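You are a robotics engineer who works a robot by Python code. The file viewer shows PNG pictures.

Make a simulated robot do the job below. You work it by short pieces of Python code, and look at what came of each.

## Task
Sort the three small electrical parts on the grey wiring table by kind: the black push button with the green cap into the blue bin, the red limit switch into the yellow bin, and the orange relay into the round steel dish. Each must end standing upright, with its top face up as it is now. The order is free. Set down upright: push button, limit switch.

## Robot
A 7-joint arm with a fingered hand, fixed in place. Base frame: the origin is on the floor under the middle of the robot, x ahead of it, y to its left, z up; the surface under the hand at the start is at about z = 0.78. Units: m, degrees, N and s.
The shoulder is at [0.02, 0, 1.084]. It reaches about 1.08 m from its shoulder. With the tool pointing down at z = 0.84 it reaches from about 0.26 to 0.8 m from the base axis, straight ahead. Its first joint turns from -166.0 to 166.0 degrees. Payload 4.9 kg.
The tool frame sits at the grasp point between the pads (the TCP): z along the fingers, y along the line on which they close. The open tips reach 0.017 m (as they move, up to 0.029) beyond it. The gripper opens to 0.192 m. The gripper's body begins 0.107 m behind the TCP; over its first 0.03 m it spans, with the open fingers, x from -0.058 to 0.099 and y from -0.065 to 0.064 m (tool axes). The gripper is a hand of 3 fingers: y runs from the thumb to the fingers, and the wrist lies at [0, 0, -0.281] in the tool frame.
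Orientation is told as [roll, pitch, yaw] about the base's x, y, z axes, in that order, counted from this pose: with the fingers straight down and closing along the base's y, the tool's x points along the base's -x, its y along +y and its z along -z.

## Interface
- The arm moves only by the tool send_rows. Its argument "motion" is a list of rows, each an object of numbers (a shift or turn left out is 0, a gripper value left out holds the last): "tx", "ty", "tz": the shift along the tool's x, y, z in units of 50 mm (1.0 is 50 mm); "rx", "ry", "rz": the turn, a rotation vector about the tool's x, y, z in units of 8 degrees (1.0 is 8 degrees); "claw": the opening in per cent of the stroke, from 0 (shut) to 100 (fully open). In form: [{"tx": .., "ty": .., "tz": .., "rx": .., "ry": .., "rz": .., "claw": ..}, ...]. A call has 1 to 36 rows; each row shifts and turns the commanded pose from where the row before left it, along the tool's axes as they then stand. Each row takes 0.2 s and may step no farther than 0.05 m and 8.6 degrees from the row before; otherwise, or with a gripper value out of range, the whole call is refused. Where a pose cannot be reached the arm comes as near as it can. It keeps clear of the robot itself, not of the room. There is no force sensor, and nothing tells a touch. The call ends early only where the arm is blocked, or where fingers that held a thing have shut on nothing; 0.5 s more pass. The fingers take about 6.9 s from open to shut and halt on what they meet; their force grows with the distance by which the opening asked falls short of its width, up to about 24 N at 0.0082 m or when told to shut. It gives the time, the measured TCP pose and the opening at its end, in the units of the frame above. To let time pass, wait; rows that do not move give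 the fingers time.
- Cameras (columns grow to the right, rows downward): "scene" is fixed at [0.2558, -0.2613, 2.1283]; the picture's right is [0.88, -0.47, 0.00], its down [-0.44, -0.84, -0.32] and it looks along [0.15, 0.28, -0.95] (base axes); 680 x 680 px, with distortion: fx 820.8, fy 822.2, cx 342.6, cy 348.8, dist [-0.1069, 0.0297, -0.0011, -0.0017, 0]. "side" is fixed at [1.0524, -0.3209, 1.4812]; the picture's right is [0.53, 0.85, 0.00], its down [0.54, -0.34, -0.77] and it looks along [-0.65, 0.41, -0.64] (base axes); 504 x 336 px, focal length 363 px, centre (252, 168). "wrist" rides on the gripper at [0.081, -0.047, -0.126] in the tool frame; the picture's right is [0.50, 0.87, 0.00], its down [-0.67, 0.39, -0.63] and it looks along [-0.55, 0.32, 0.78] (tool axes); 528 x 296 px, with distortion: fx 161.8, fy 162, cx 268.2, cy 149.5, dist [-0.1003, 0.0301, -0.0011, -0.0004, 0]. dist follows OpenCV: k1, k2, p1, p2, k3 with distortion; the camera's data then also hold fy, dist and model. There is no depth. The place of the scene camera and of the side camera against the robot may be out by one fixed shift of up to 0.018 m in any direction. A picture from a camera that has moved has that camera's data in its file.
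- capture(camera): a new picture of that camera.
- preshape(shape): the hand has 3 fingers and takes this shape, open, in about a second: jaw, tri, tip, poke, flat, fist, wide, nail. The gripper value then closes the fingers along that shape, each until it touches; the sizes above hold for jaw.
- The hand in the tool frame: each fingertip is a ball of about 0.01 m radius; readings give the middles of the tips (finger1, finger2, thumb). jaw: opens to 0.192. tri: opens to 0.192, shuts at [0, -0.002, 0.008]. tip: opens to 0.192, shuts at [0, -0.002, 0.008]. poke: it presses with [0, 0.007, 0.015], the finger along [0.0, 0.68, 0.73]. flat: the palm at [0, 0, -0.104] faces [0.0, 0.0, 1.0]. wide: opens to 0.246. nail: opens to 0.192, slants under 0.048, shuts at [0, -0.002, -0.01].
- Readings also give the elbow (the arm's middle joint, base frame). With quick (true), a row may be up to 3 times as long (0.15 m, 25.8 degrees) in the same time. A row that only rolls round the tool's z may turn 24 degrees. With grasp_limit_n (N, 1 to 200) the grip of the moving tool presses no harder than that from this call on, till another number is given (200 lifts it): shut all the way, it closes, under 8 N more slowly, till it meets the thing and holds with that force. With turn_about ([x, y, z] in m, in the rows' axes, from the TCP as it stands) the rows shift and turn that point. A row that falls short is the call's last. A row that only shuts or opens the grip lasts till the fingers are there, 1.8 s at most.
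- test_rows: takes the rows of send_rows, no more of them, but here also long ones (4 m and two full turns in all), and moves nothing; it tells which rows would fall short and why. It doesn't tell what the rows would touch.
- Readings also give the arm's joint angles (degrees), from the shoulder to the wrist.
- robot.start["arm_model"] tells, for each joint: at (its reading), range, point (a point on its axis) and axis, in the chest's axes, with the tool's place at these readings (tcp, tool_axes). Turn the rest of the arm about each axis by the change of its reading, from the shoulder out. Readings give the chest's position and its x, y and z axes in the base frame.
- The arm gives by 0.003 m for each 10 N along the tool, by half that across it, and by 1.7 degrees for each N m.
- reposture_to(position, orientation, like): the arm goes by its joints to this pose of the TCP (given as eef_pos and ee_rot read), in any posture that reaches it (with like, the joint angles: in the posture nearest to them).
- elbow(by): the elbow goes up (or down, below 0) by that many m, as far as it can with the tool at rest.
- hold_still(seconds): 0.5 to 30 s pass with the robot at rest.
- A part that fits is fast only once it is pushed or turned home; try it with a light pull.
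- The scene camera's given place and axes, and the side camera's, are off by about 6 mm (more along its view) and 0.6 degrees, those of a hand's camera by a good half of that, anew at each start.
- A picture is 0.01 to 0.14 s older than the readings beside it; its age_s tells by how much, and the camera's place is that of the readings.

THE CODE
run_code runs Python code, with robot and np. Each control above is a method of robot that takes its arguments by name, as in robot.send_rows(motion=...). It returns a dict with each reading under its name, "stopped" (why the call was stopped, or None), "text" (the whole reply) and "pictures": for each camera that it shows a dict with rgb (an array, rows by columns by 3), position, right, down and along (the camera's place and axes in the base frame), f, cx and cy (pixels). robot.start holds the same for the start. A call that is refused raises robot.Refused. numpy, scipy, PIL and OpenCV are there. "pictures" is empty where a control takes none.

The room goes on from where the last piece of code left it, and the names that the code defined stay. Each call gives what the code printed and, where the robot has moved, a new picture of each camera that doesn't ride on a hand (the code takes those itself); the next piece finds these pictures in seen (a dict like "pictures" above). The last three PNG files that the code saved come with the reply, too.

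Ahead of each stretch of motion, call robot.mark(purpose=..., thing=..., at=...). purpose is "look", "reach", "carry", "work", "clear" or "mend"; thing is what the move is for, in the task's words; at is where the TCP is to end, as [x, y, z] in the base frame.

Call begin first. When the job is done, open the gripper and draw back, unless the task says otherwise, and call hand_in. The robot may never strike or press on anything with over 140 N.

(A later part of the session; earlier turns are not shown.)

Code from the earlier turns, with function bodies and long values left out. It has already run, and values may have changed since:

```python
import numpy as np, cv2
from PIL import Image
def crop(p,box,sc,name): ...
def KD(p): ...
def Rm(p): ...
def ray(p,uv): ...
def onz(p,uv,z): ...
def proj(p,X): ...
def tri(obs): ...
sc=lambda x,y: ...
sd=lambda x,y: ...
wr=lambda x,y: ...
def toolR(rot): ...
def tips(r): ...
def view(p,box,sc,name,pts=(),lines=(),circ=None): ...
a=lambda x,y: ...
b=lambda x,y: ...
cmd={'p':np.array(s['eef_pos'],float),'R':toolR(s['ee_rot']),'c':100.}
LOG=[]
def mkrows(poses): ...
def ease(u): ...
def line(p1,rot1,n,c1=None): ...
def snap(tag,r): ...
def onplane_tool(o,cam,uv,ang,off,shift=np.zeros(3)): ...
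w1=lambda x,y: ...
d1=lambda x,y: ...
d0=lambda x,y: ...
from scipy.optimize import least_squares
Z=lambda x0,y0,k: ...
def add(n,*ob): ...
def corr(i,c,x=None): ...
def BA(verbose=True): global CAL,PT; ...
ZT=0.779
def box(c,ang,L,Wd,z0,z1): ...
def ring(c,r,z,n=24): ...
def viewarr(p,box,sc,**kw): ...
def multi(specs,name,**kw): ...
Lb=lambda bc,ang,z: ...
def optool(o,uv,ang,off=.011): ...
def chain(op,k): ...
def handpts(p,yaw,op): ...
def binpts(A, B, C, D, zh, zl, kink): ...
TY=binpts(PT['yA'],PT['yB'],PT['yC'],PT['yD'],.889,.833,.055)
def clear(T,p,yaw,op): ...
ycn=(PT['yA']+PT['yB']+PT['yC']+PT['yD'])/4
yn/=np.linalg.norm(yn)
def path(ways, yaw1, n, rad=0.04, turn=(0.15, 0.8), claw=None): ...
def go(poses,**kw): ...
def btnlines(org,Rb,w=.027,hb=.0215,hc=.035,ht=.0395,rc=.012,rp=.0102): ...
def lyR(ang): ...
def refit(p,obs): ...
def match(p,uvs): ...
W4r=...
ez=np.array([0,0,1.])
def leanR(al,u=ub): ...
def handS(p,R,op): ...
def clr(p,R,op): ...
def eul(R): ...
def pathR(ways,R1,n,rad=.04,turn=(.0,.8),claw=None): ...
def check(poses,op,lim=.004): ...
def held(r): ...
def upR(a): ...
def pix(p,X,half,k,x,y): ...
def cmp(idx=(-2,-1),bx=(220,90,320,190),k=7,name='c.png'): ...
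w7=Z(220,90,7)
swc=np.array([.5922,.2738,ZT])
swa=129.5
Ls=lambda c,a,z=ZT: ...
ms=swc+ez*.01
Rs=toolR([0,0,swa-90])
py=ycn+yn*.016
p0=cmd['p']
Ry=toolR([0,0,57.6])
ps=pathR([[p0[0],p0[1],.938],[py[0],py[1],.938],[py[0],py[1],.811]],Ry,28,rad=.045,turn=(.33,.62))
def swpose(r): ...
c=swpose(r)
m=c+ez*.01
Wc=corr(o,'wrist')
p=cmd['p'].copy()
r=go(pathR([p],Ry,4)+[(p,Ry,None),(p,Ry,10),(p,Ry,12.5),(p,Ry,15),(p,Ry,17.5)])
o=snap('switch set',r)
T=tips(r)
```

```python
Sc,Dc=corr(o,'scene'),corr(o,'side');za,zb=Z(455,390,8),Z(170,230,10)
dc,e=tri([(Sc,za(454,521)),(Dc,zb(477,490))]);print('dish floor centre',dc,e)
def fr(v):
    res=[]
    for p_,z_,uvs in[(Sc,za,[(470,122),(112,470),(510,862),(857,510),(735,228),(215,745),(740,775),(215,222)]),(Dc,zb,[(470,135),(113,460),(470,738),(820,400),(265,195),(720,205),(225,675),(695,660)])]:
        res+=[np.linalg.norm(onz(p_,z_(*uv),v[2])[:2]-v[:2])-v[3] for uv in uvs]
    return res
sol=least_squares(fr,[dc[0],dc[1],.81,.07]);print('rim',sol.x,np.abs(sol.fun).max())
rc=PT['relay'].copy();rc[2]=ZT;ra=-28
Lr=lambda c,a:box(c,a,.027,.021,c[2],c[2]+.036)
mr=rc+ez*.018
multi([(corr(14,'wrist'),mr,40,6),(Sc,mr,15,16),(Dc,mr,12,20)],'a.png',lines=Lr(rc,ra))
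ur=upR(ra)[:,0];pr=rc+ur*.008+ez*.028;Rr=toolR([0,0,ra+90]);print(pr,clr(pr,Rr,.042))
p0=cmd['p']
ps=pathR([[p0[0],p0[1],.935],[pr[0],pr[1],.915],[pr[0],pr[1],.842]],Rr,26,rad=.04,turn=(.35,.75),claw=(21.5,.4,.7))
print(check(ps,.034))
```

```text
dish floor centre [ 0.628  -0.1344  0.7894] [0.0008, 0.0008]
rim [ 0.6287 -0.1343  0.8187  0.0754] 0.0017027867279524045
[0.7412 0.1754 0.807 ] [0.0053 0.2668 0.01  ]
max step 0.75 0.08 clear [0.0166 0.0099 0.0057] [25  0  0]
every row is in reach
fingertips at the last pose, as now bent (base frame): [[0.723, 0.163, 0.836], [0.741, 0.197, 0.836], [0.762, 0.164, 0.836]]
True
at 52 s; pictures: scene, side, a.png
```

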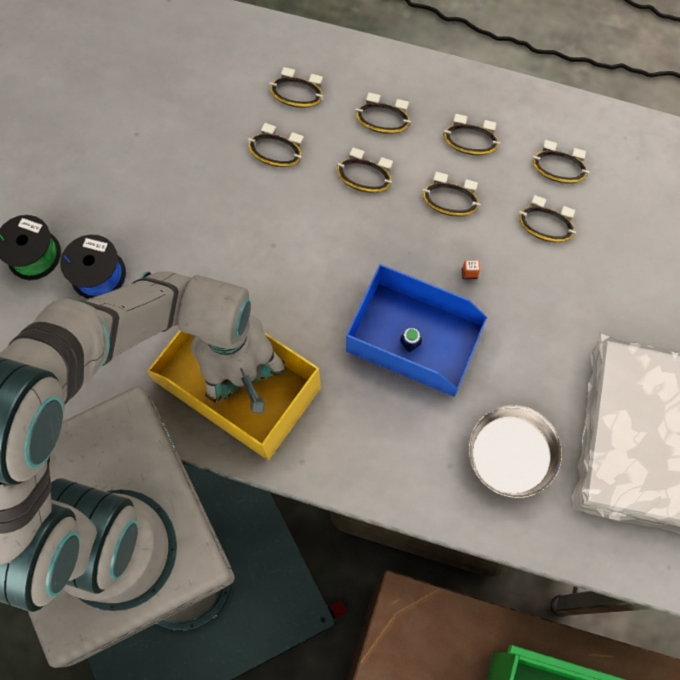

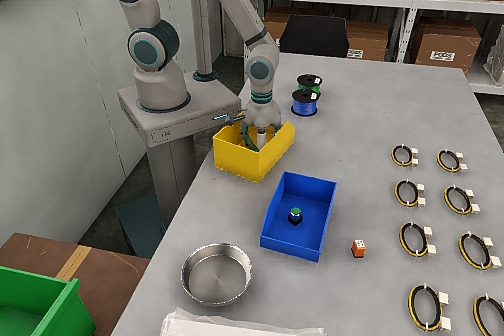

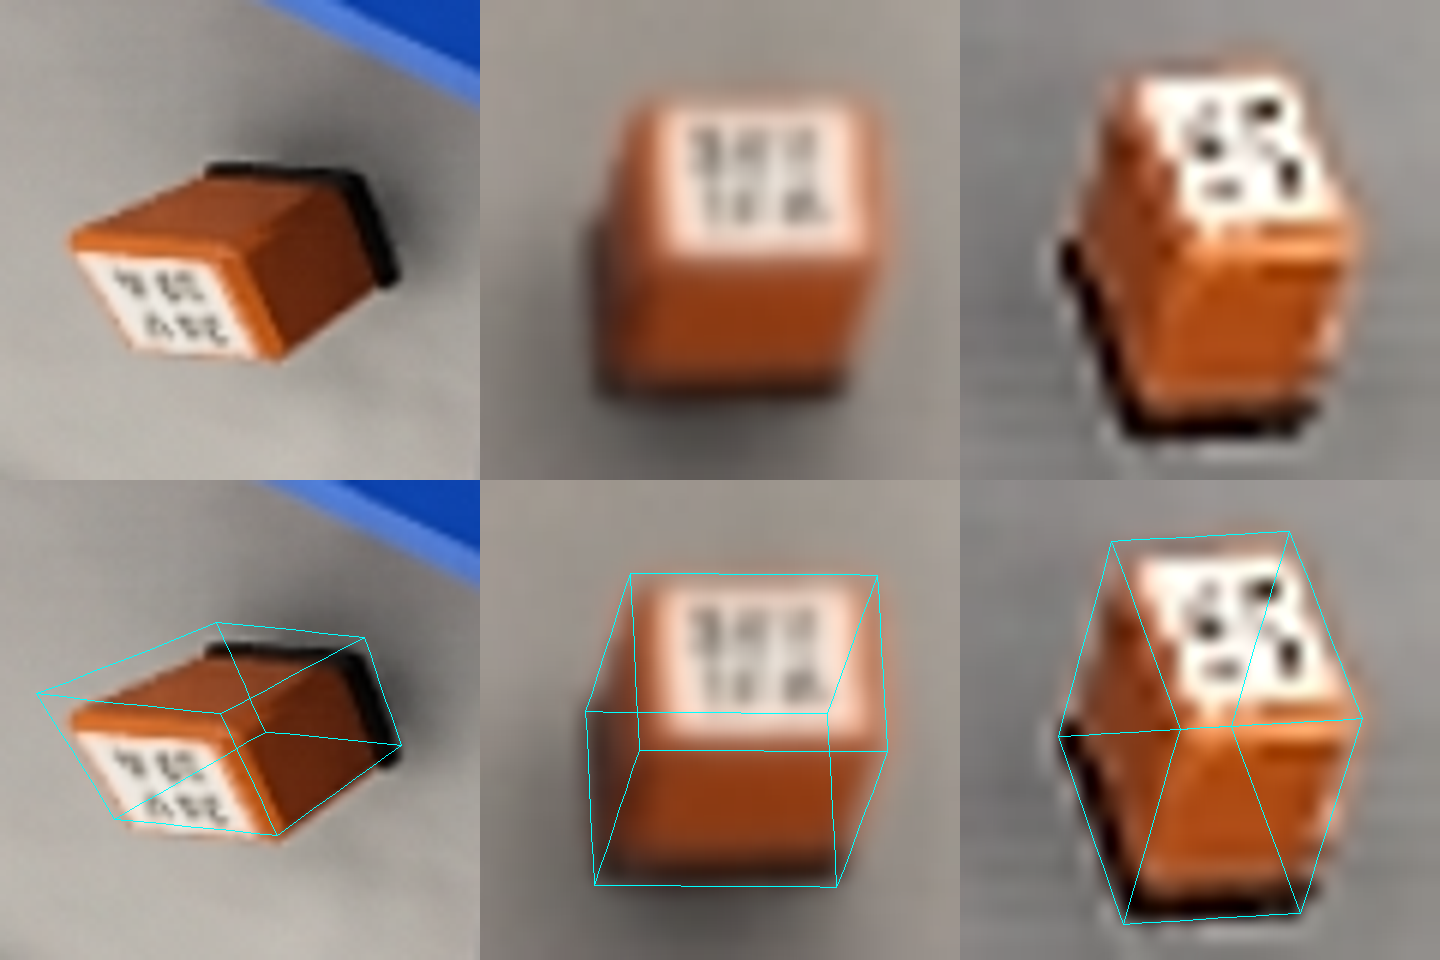

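```python
print('dish centre',tri([(Sc,za(454,521)),(Dc,zb(477,490)),(corr(0,'wrist'),wr(145,103)),(W4r,wr(272,362))]))
pr=rc+ur*.0085+ez*.030;print(pr,clr(pr,Rr,.038))
ps=pathR([[p0[0],p0[1],.935],[pr[0],pr[1],.915],[pr[0],pr[1],.842]],Rr,26,rad=.04,turn=(.35,.75),claw=(20,.5,.52))
assert check(ps,.034)
robot.mark(purpose='reach',thing='orange relay',at=[float(v) for v in pr])
r=go(ps)
o=snap('above relay',r);T=tips(r)
Lr=lambda c,a:box(c,a,.025,.019,c[2]+.004,c[2]+.036)
multi([(corr(o,'wrist'),mr,48,5),(corr(o,'scene'),mr,48,5),(corr(o,'side'),mr+ez*.02,48,5)],'a.png',lines=Lr(rc,ra),pts=T,circ=.01)
view(corr(o,'scene'),(200,335,290,425),10,'b.png')
```

```text
dish centre (array([ 0.6264, -0.1351,  0.7902]), [0.0012, 0.0024, 0.0036, 0.0067])
[0.7417 0.1752 0.809 ] [0.0073 0.2683 0.012 ]
max step 0.75 0.08 clear [0.0179 0.0099 0.0057] [25  0  0]
every row is in reach
fingertips at the last pose, as now bent (base frame): [[0.723, 0.163, 0.837], [0.741, 0.197, 0.837], [0.762, 0.164, 0.837]]
time_s: 58.0
eef_pos: [0.743, 0.1752, 0.8416]
ee_rot: [-0.1, 0.0, 61.8]
opening: 0.0387
shape: jaw
fingertips: [[0.0246, 0.0148, 0.0076], [-0.0243, 0.0146, 0.0087], [0.0001, -0.0291, 0.008]]
joint angles: [-18.9, 55.7, 8.9, 45.1, -0.1, 70.3, -132.9]
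elbow: [0.3326, 0.105, 1.2274]
joints allow a turn about the tool's z of: [300.0, -40.0]
 stopped: None | cmd [0.7417 0.1752 0.842 ]
at 58 s; pictures: scene, side, a.png, b.png
```

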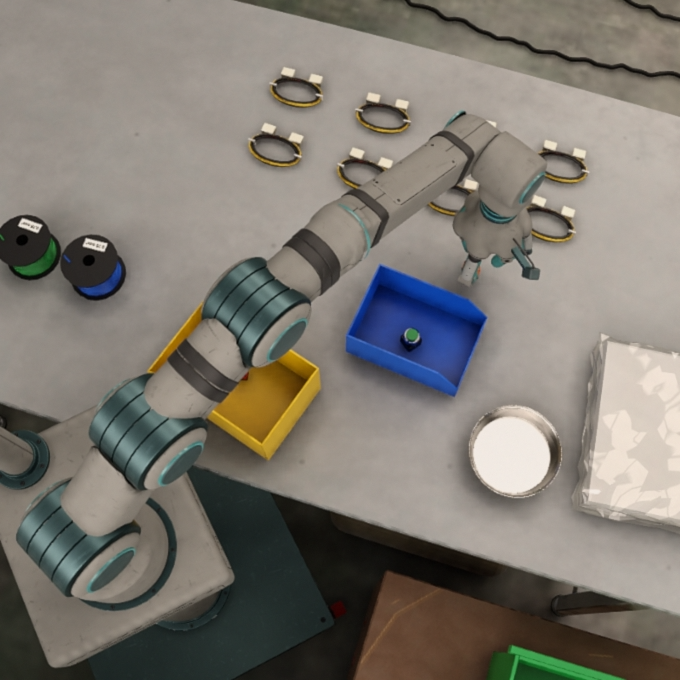

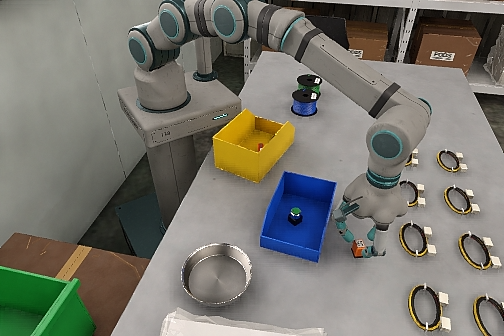

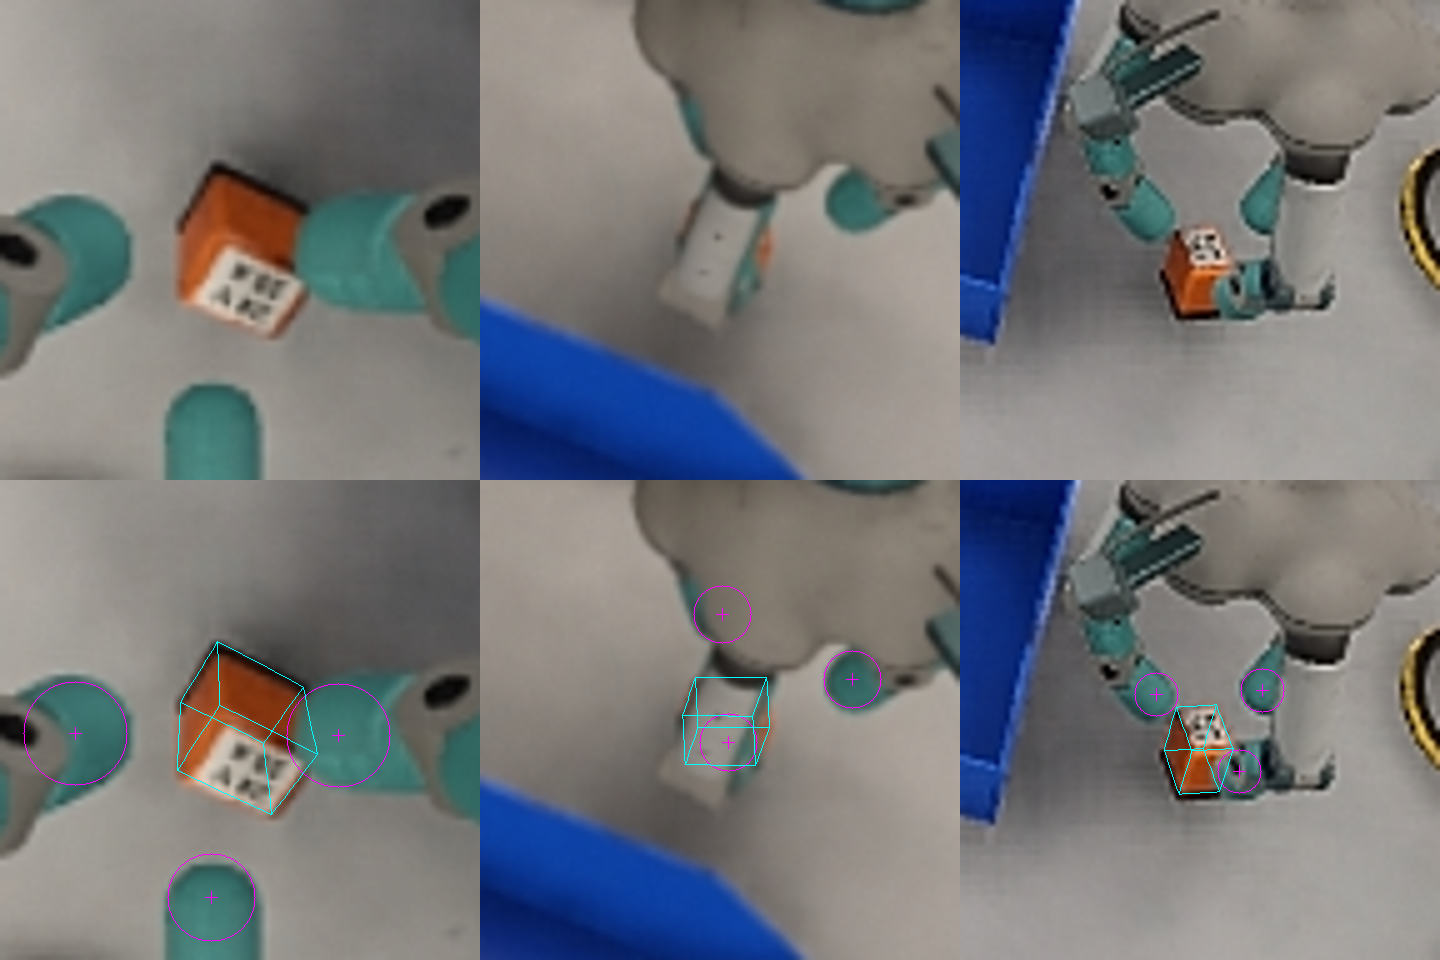

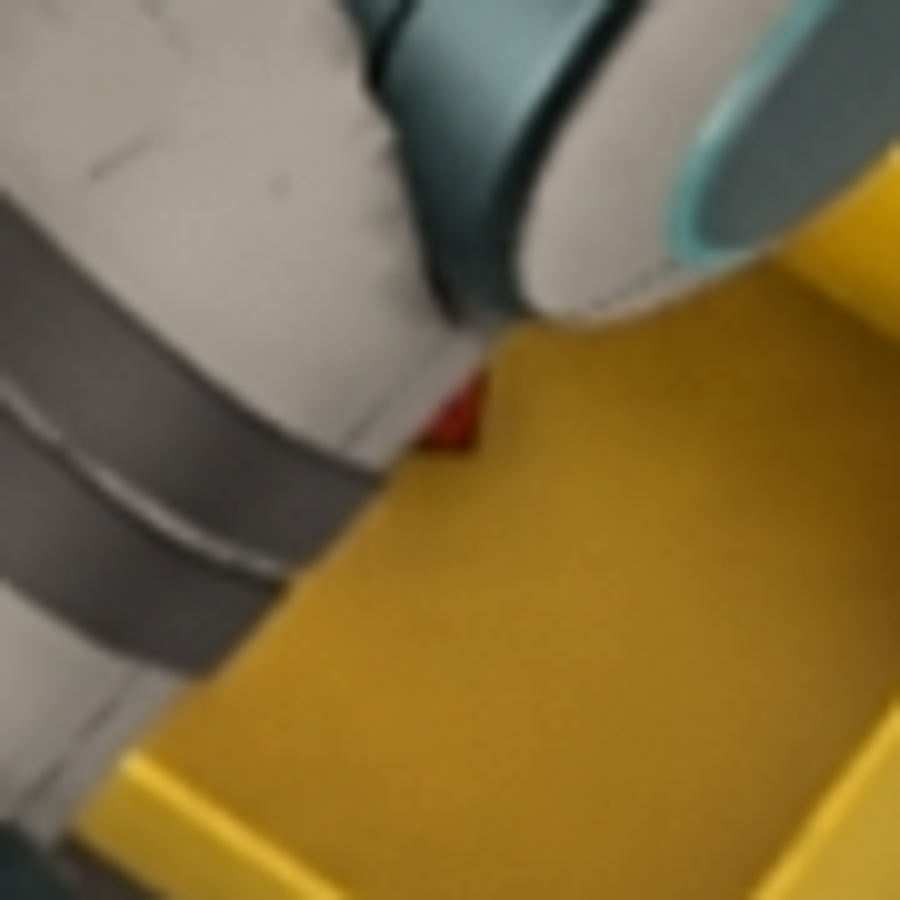

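```python
p=pr+np.array([-.0008,.0003,0])
r=go(pathR([p],Rr,6)+[(p,Rr,9.5)])
o=snap('relay gripped',r);T=tips(r)
multi([(corr(o,'wrist'),mr,48,5),(corr(o,'scene'),mr,48,5),(corr(o,'side'),mr+ez*.01,30,8)],'a.png',lines=Lr(rc,ra),pts=T,circ=.01)
print((T-rc)@upR(ra))
```

```text
time_s: 60.8
eef_pos: [0.7403, 0.1758, 0.8089]
ee_rot: [-0.1, 0.0, 61.8]
opening: 0.0248
shape: jaw
fingertips: [[0.0184, 0.0066, 0.0077], [-0.0172, 0.0072, 0.0071], [0.0, -0.0177, 0.005]]
joint angles: [-19.0, 57.5, 9.9, 44.9, -0.1, 67.6, -132.8]
elbow: [0.3384, 0.1098, 1.2129]
joints allow a turn about the tool's z of: [300.0, -40.0]
 stopped: None | cmd [0.7409 0.1755 0.809 ]
[[ 0.0003 -0.0185  0.0222]
 [-0.0002  0.0172  0.0228]
 [ 0.0247 -0.0001  0.0249]]
at 61 s; pictures: scene, side, a.png
```

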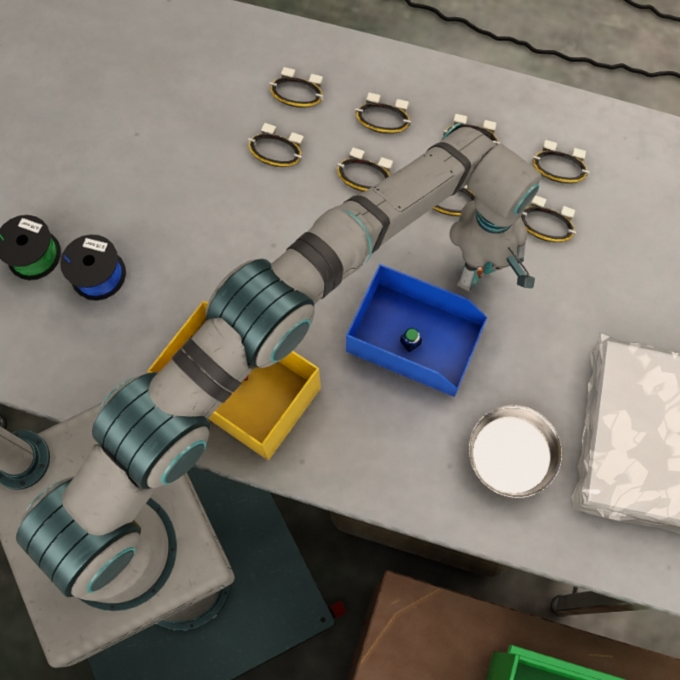

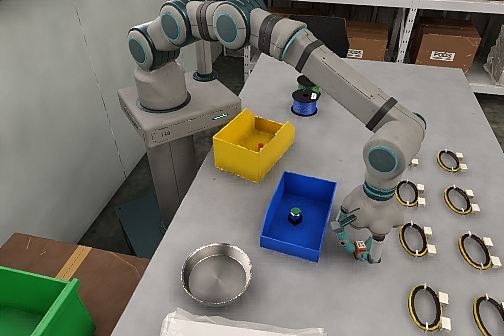

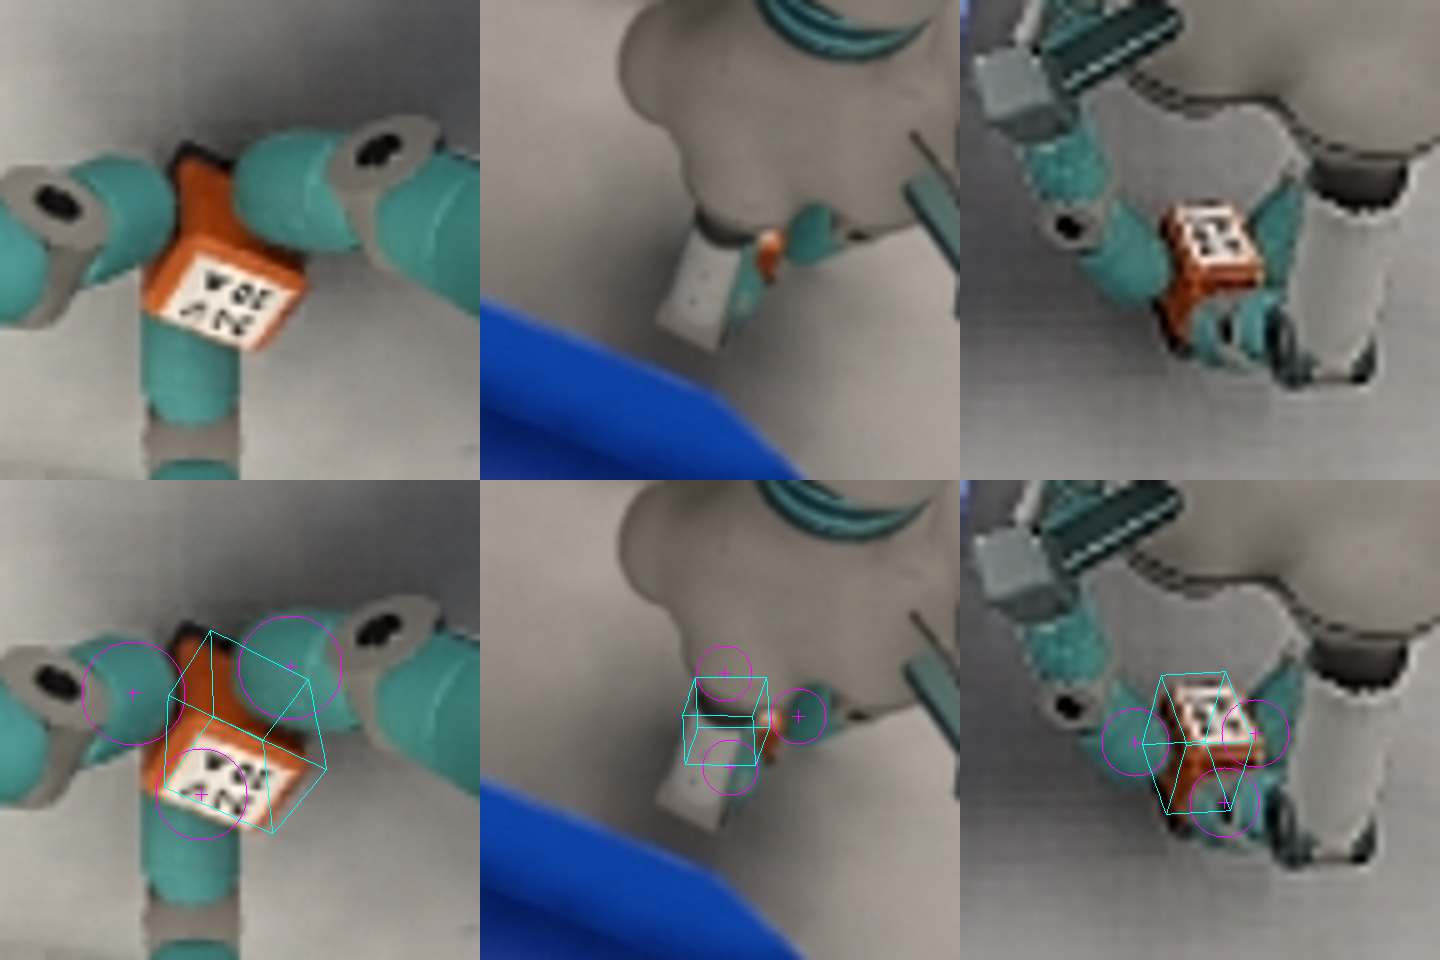

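```python
Rd=toolR([0,0,40]);pd=np.array([.6283,-.1343,.832])-Rd@np.array([0,.004,0]);p0=cmd['p']
ps=pathR([[p0[0],p0[1],.905],[pd[0],pd[1],.895],pd],Rd,24,rad=.04,turn=(.25,.75))
assert check(ps,.024)
robot.mark(purpose='carry',thing='orange relay',at=[float(pd[0]),float(pd[1]),0.819])
r=go(ps)
o=snap('over dish',r);T=tips(r)
cmp()
m=pd-ez*.02
dl=ring([.6287,-.1343],.0754,.8187,48)+ring([.628,-.1344],.0645,.7894,48)
multi([(corr(o,'scene'),m,60,5),(corr(o,'side'),m,50,6)],'a.png',lines=dl)
view(corr(o,'wrist'),(130,0,410,230),4,'b.png',lines=dl)
```

```text
max step 0.6 0.36 clear [0.0118 0.2479 0.014 ] [ 0 11  0]
every row is in reach
fingertips at the last pose, as now bent (base frame): [[0.613, -0.144, 0.825], [0.64, -0.121, 0.825], [0.642, -0.151, 0.827]]
time_s: 66.0
eef_pos: [0.6298, -0.1373, 0.8318]
ee_rot: [0.2, -0.1, 40.0]
opening: 0.0248
shape: jaw
fingertips: [[0.0179, 0.0081, 0.0068], [-0.0181, 0.008, 0.0072], [0.0, -0.0177, 0.005]]
joint angles: [6.5, 29.8, 21.2, 74.1, 0.3, 54.9, -136.6]
elbow: [0.2758, -0.0275, 1.3253]
joints allow a turn about the tool's z of: [300.0, -30.0]
 stopped: None | cmd [ 0.6309 -0.1374  0.832 ]
at 66 s; pictures: scene, side, c.png, a.png, b.png
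```

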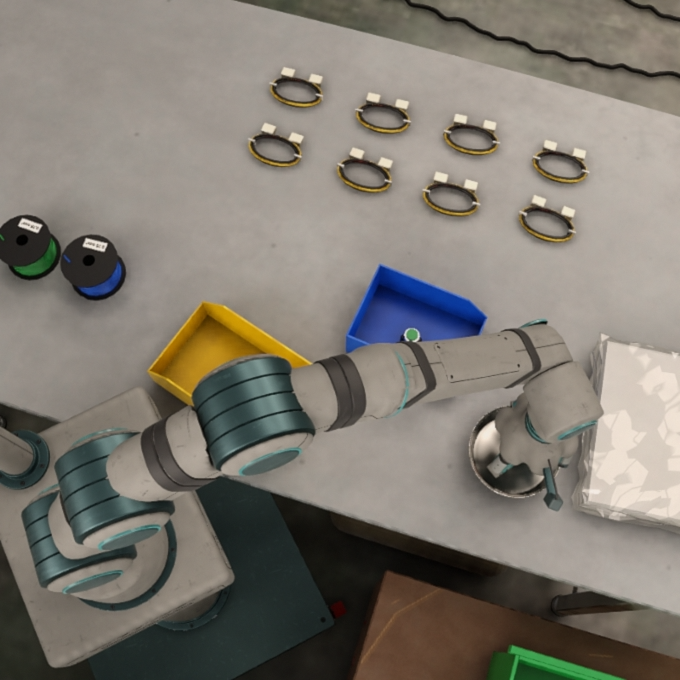

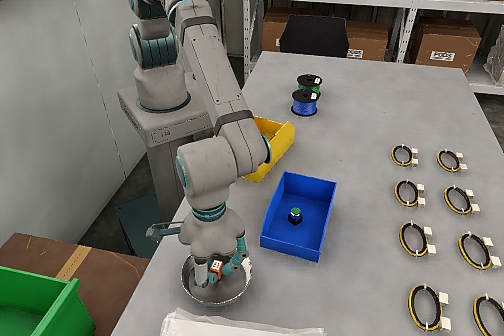

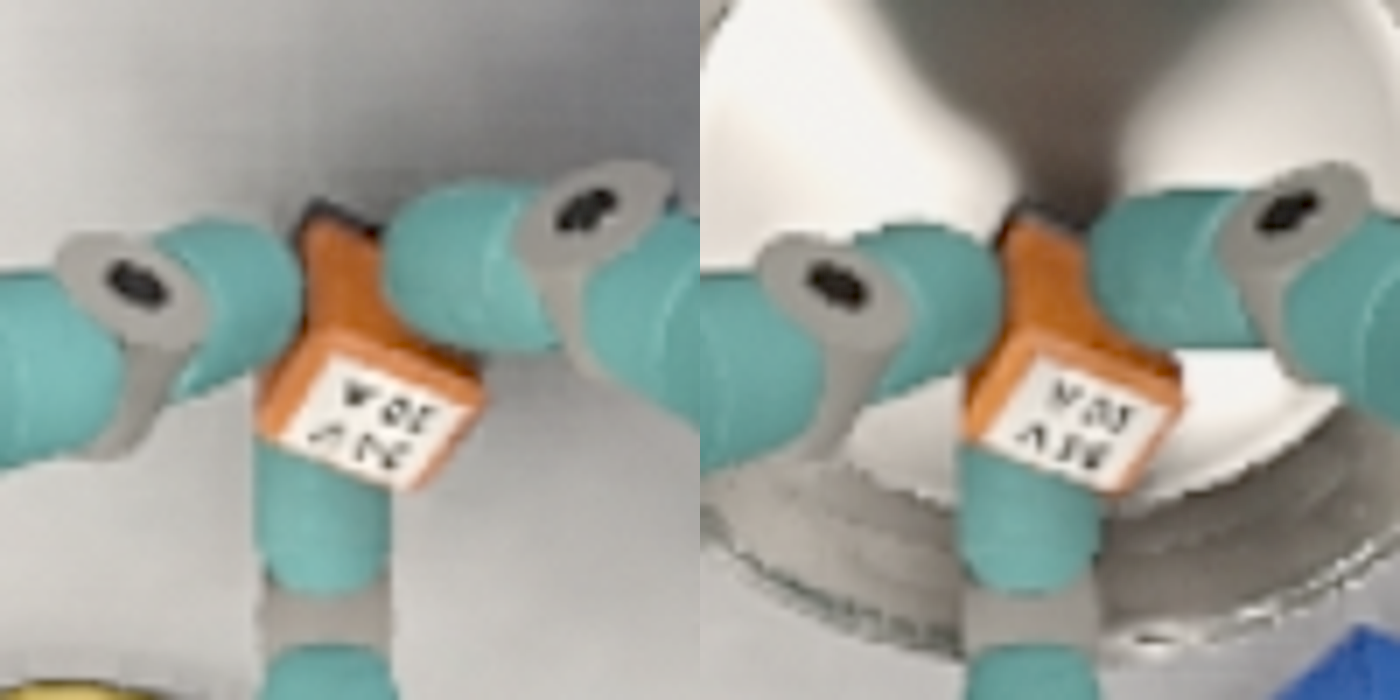

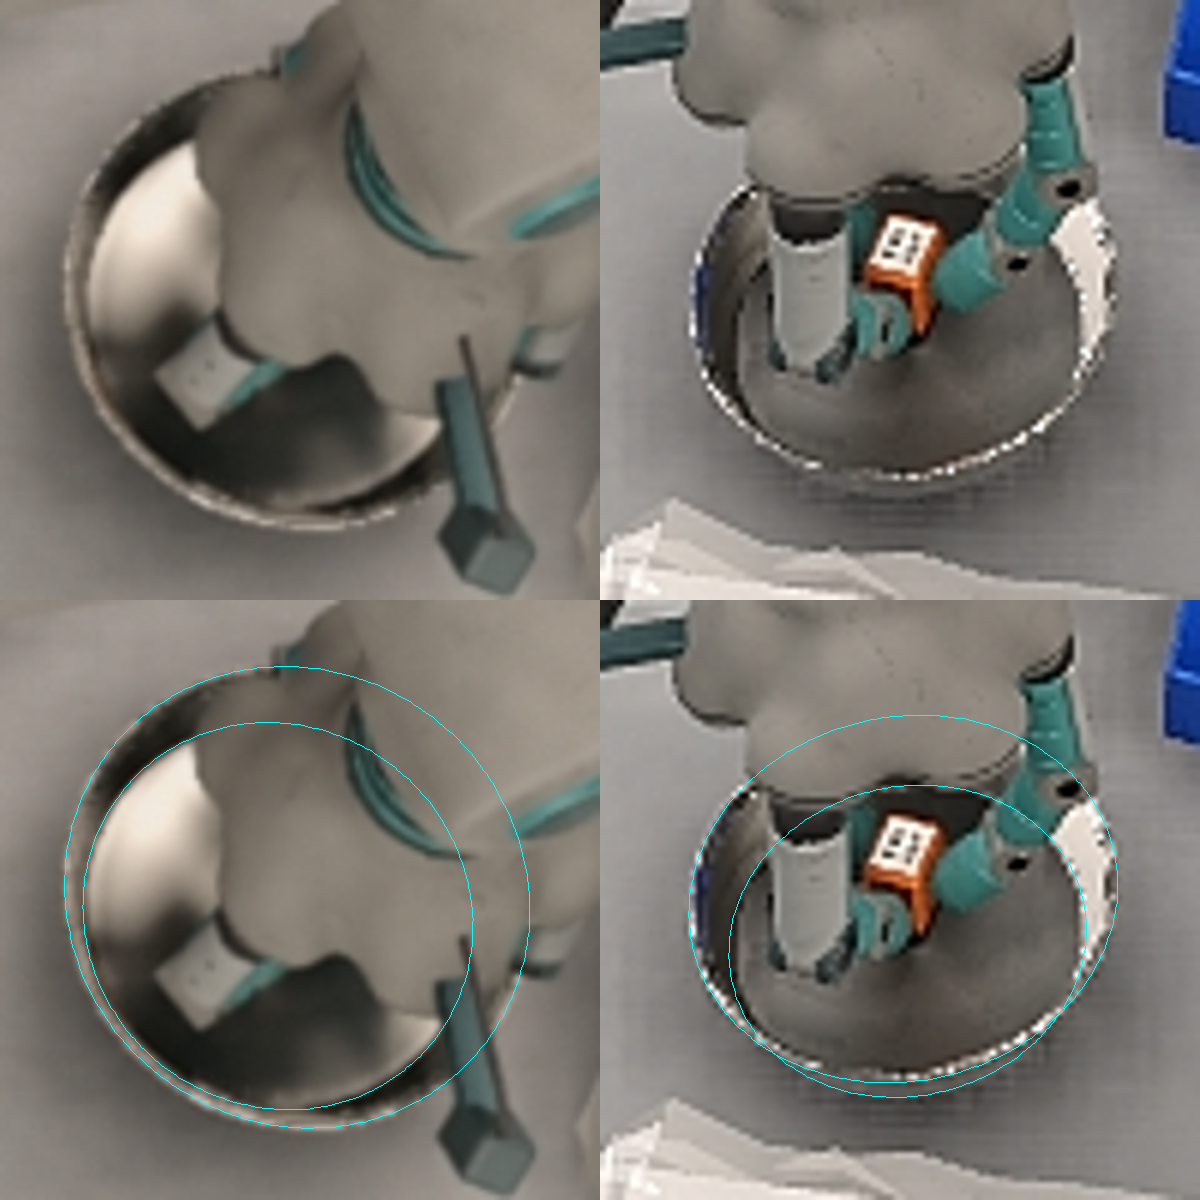

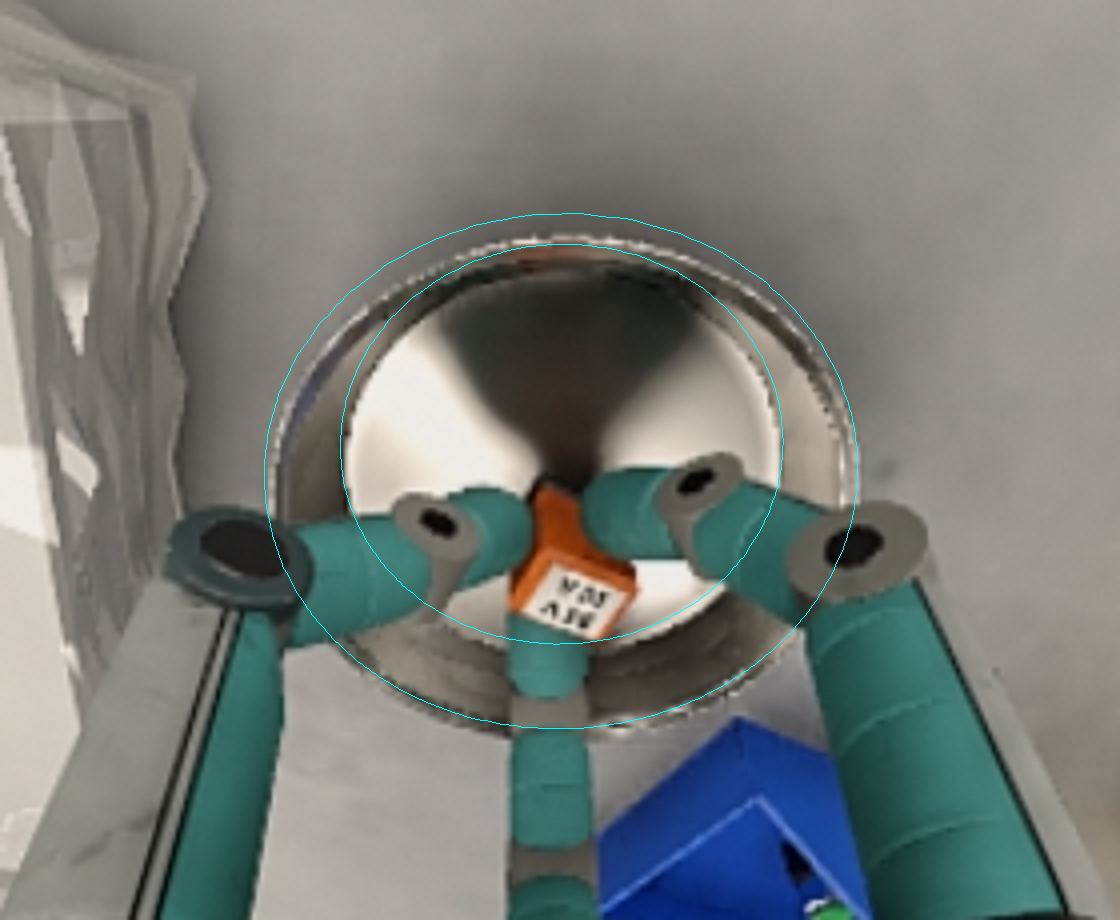

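```python
Wc,Dn=corr(o,'wrist'),corr(o,'side');q4=Z(130,0,4)
top=np.array(r['eef_pos'])+toolR(r['ee_rot'])@np.array([0,.0035,-.007])
print('relay top: side resid',proj(Dn,top)[0]-pix(Dn,m,50,6,905-600,245),'wrist resid',proj(Wc,top)[0]-w7(1078-700,422))
print('tri top',tri([(Dn,pix(Dn,m,50,6,305,245)),(Wc,w7(378,422))]),top)
for k,uv in[('bC0',(738,716)),('bC',(757,797))]: print(k,proj(Wc,PT[k])[0]-q4(*uv))
view(Wc,(190,50,350,195),8,'b.png')
Image.fromarray(np.hstack([viewarr(LOG[12]['wrist'],(0,0,110,130),6),viewarr(LOG[5]['wrist'],(40,85,160,215),6)])).save('a.png')
```

```text
relay top: side resid [-1.1664  0.6183] wrist resid [-2.0299 -3.7563]
tri top (array([ 0.6274, -0.1313,  0.8396]), [0.0009, 0.0009]) [ 0.6276 -0.1346  0.8388]
bC0 [-0.5075 -1.9966]
bC [ 0.173  -2.1643]
at 66 s; pictures: b.png, a.png
```

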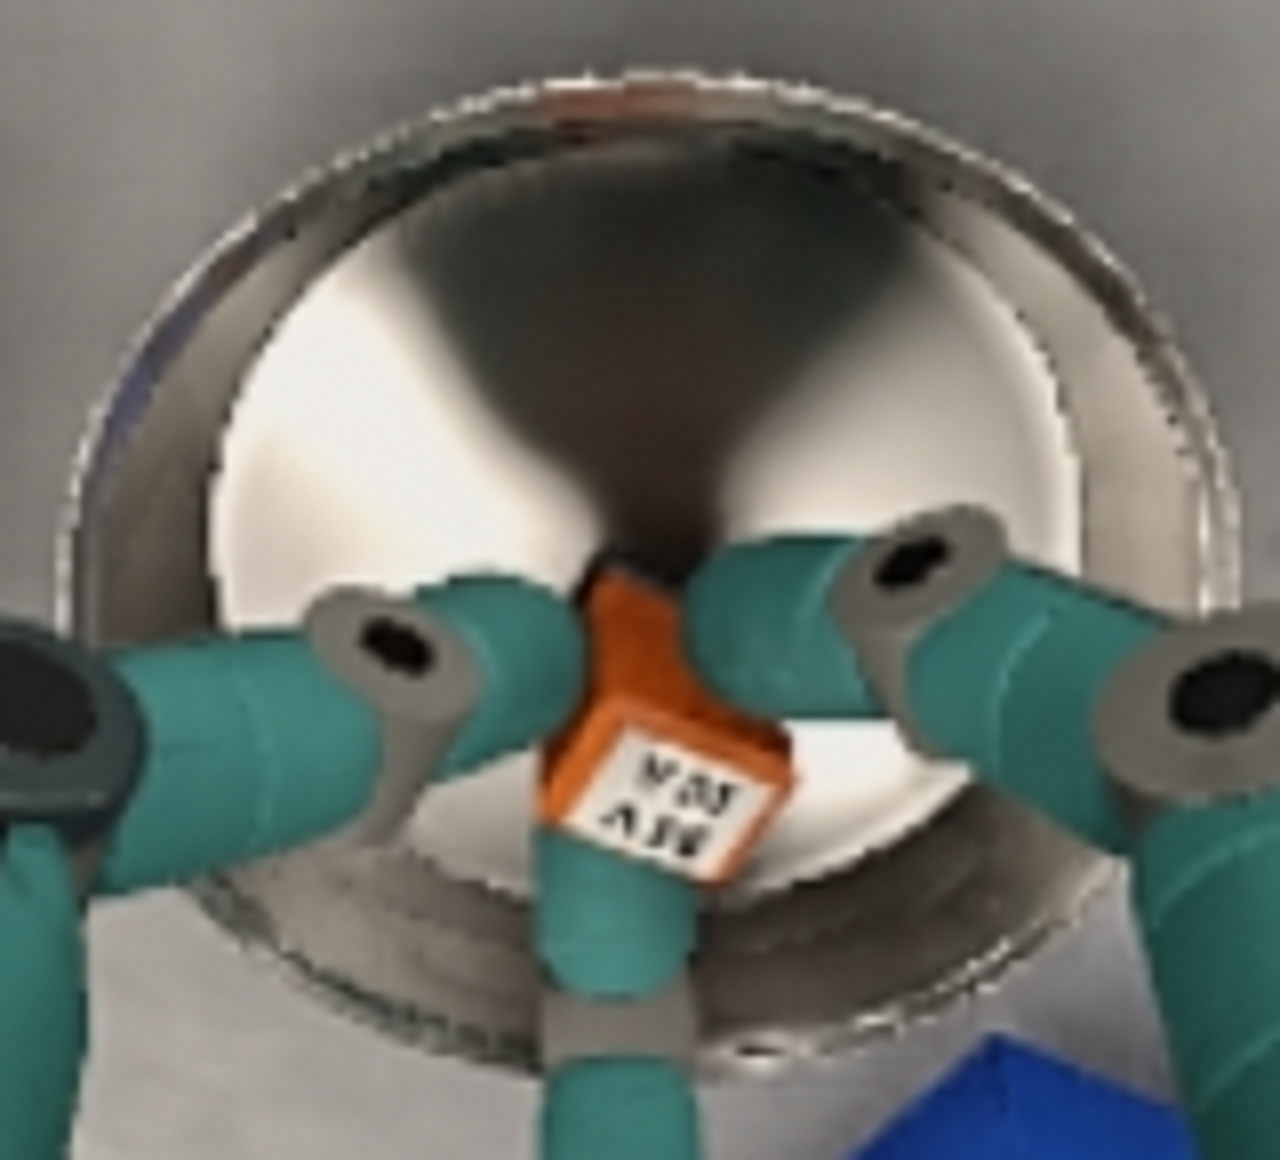

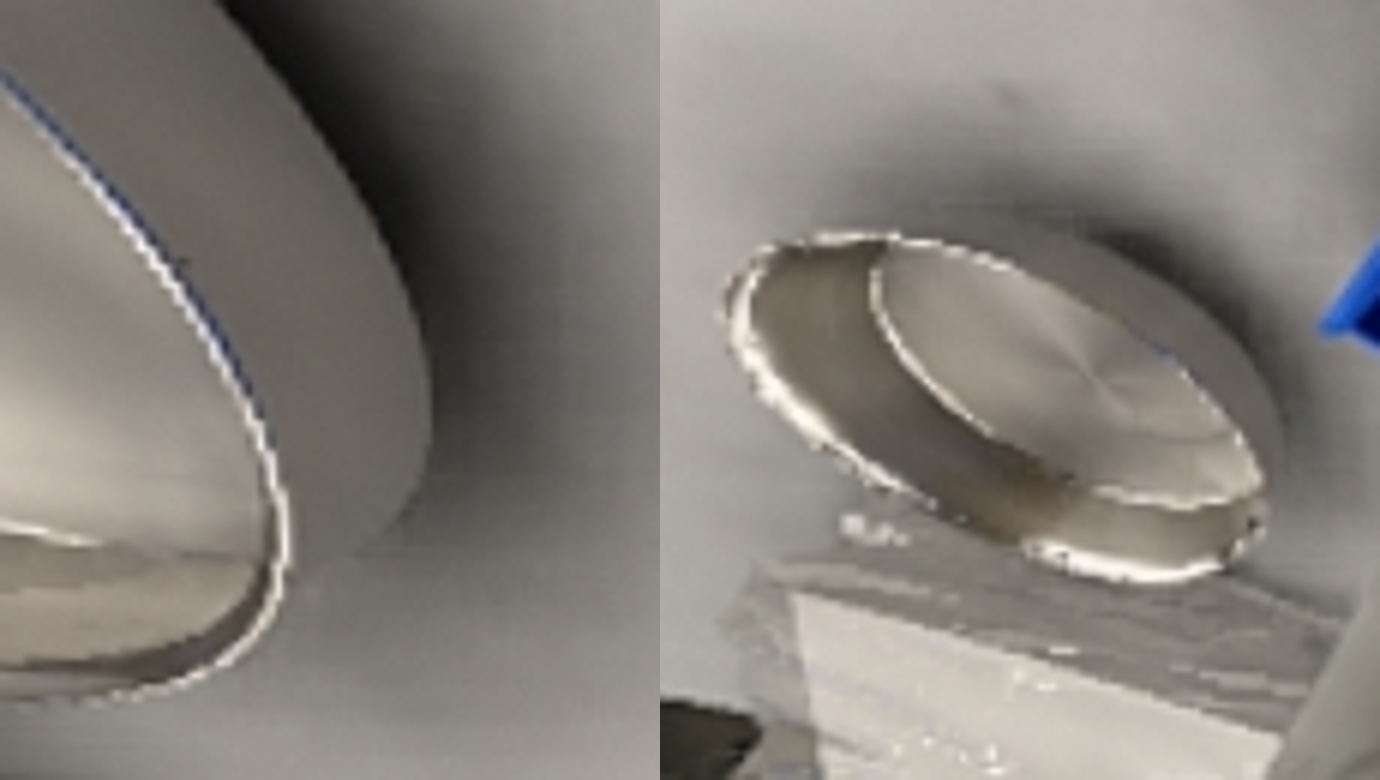

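```python
q8=Z(190,50,8)
fw=[q8(*u) for u in[(213,520),(250,385),(330,272),(1000,328),(1060,425),(1080,510),(965,785),(870,848),(760,893),(500,885),(415,845),(560,150)]]
fs=[za(*u) for u in[(430,212),(143,500),(765,540),(480,830),(235,290),(690,330),(690,735),(235,735)]]
fd=[zb(*u) for u in[(490,247),(300,313),(192,490),(680,308),(765,450),(390,265),(225,400)]]
for nm,sets in[('side+wrist',[(Dc,fd),(Wc,fw)]),('scene+wrist',[(Sc,fs),(Wc,fw)]),('scene+side',[(Sc,fs),(Dc,fd)]),('all',[(Sc,fs),(Dc,fd),(Wc,fw)])]:
    sol=least_squares(lambda v:[np.linalg.norm(onz(p_,uv,v[2])[:2]-v[:2])-v[3] for p_,uvs in sets for uv in uvs],[.628,-.134,.789,.063],x_scale=.001);print(nm,sol.x,np.abs(sol.fun).max().round(4))
```

```text
side+wrist [ 0.6288 -0.1322  0.7947  0.0614] 0.0018
scene+wrist [ 0.6279 -0.133   0.7942  0.0628] 0.0037
scene+side [ 0.6286 -0.1338  0.7889  0.0642] 0.0021
all [ 0.6286 -0.1325  0.7926  0.0629] 0.0039
at 66 s; pictures: none, as the robot has not moved
```

```python
rw=[q8(*u) for u in[(660,72),(450,102),(300,180),(160,310),(85,440),(55,590),(850,97),(1030,185),(1170,345),(1238,540),(1090,895),(900,1035),(760,1070),(500,1062),(330,1000),(205,915)]]
rd=[zb(*u) for u in[(470,132),(110,460),(470,742),(822,400),(263,192),(722,202),(223,680),(697,663)]]
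rs_=[za(*u) for u in[(470,120),(110,470),(510,865),(858,510),(735,228),(213,747),(742,778),(213,220)]]
def cfit(p_,uvs,z):
    P_=np.array([onz(p_,uv,z)[:2] for uv in uvs]);s_=least_squares(lambda v:np.linalg.norm(P_-v[:2],axis=1)-v[2],[.628,-.134,.065]);return s_.x,np.round(s_.fun*1000,1)
for nm,p_,uv in[('wrist',Wc,rw),('side',Dc,rd),('scene',Sc,rs_)]: print('rim',nm,*cfit(p_,uv,.82))
for nm,p_,uv in[('wrist',Wc,fw),('side',Dc,fd),('scene',Sc,fs)]: print('floor',nm,*cfit(p_,uv,.79))
print('side centre',onz(Dc,zb(477,490),.79))
cw=cfit(Wc,fw,.79)[0];print(tri([(Dc,zb(477,490)),(Wc,proj(Wc,[cw[0],cw[1],.79])[0])]))
cw=cfit(Wc,rw,.82)[0];cd=cfit(Dc,rd,.82)[0];print('rim',tri([(Dc,proj(Dc,[cd[0],cd[1],.82])[0]),(Wc,proj(Wc,[cw[0],cw[1],.82])[0])]))
print('bC0',tri([(Dc,sd(83,771)),(Wc,q4(738,716))]),'bC',tri([(Dc,sd(86,688)),(Wc,q4(757,797))]))
print('speck',onz(Wc,q4(885,465),ZT),proj(Dc,onz(Wc,q4(885,465),ZT)),proj(Sc,onz(Wc,q4(885,465),ZT)))
sp=onz(Wc,q4(885,465),ZT)
multi([(Wc,sp,15,16),(Sc,sp,15,16),(Dc,sp,15,16)],'a.png',pts=[sp])
```

```text
rim wrist [ 0.6292 -0.1301  0.0755] [ 0.1  0.3 -0.3 -0.4 -0.   0.6  0.3  0.2 -0.6  0.  -1.3  1.7  0.4 -0.7
 -0.7  0.2]
rim side [ 0.6296 -0.1343  0.0756] [-0.8 -0.7 -0.4 -0.8  1.1  0.4  0.2  0.9]
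rim scene [ 0.6281 -0.1349  0.0761] [ 0.1 -0.7 -0.5 -0.2  0.4  1.1 -0.1 -0.2]
floor wrist [ 0.6293 -0.1291  0.0634] [ 0.6  0.   0.1 -1.6 -0.2  0.6  1.  -0.1  0.2 -0.2 -1.   0.5]
floor side [ 0.6272 -0.1323  0.0623] [ 0.1  0.1  0.2 -0.3  0.2  0.2 -0.4]
floor scene [ 0.6281 -0.1347  0.0644] [-0.  -0.3 -0.1 -0.3 -0.1  0.4 -0.1  0.6]
side centre [ 0.6285 -0.1337  0.79  ]
(array([ 0.6293, -0.1328,  0.793 ]), [0.0018, 0.0018])
rim (array([ 0.6294, -0.1331,  0.8215]), [0.0017, 0.0017])
bC0 (array([ 0.598 , -0.0031,  0.7825]), [0.001, 0.001]) bC (array([ 0.5994, -0.0037,  0.8221]), [0.0008, 0.0008])
speck [ 0.5319 -0.0999  0.779 ] [[211.1256 244.865 ]] [[449.2419 464.2316]]
at 66 s; pictures: a.png
```

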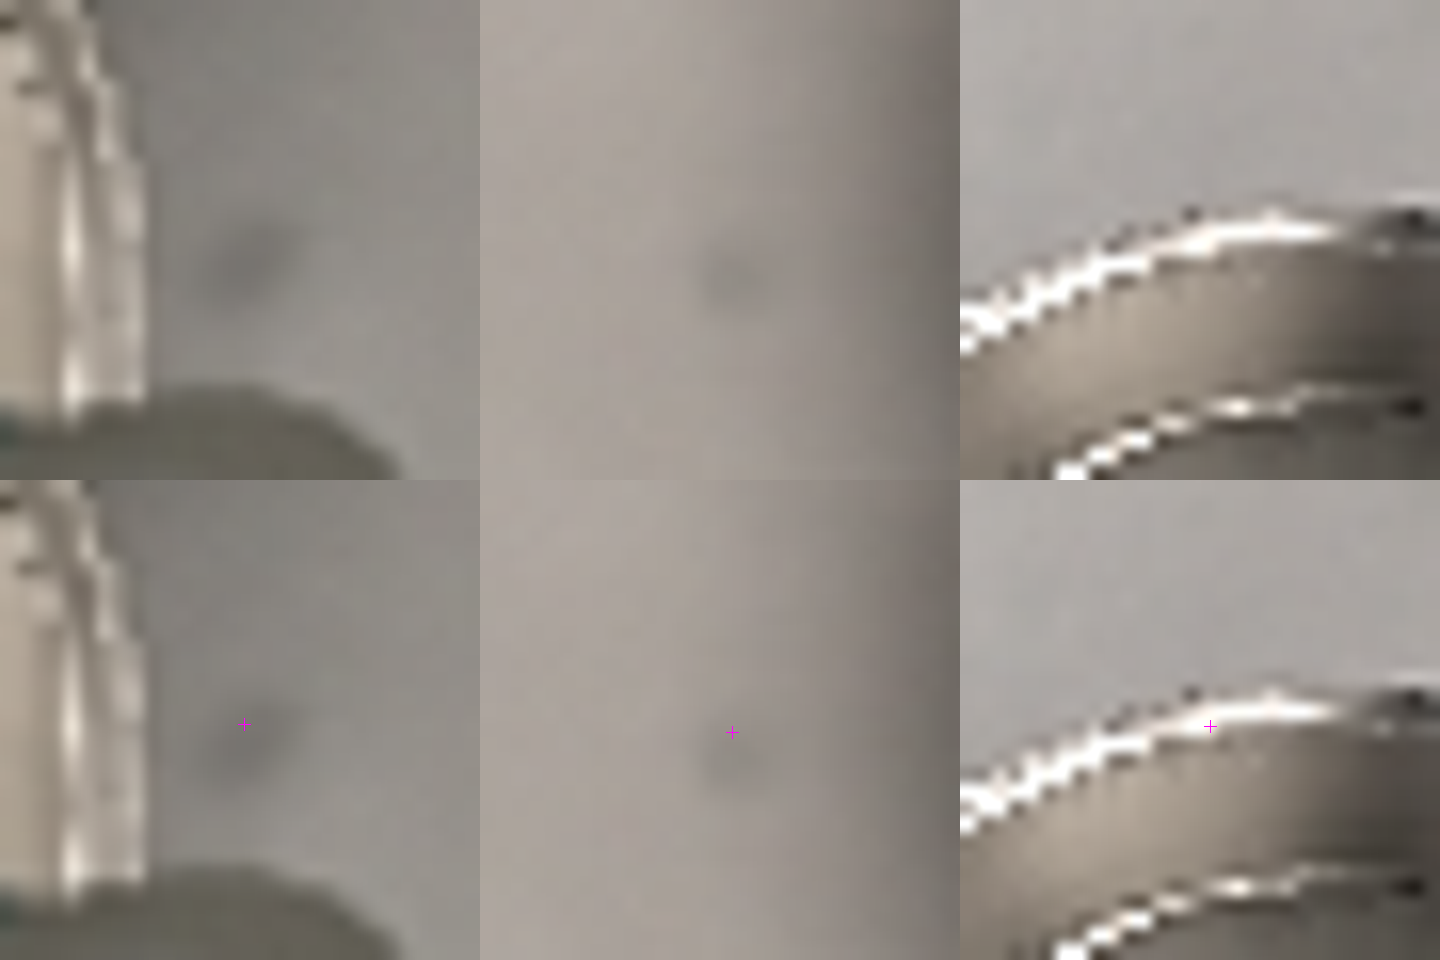

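```python
p=cmd['p'].copy();p[2]=.8197
r=go(pathR([p],Rd,5)+[(p,Rd,None),(p,Rd,12.5),(p,Rd,15),(p,Rd,17.5),(p,Rd,20),(p,Rd,23)])
o=snap('relay set',r);T=tips(r)
cmp()
multi([(corr(LOG[-2],'side'),m,30,10),(corr(o,'side'),m,30,10)],'a.png')
```

```text
time_s: 69.1
eef_pos: [0.6296, -0.1381, 0.8196]
ee_rot: [0.2, -0.2, 40.0]
opening: 0.0424
shape: jaw
fingertips: [[0.0273, 0.0159, 0.0082], [-0.0272, 0.0163, 0.0088], [-0.0006, -0.0316, 0.0079]]
joint angles: [6.6, 30.7, 21.7, 73.9, 0.3, 53.8, -136.6]
elbow: [0.2767, -0.029, 1.3187]
joints allow a turn about the tool's z of: [300.0, -30.0]
 stopped: None | cmd [ 0.6309 -0.1374  0.8197]
at 69 s; pictures: scene, side, c.png, a.png
```

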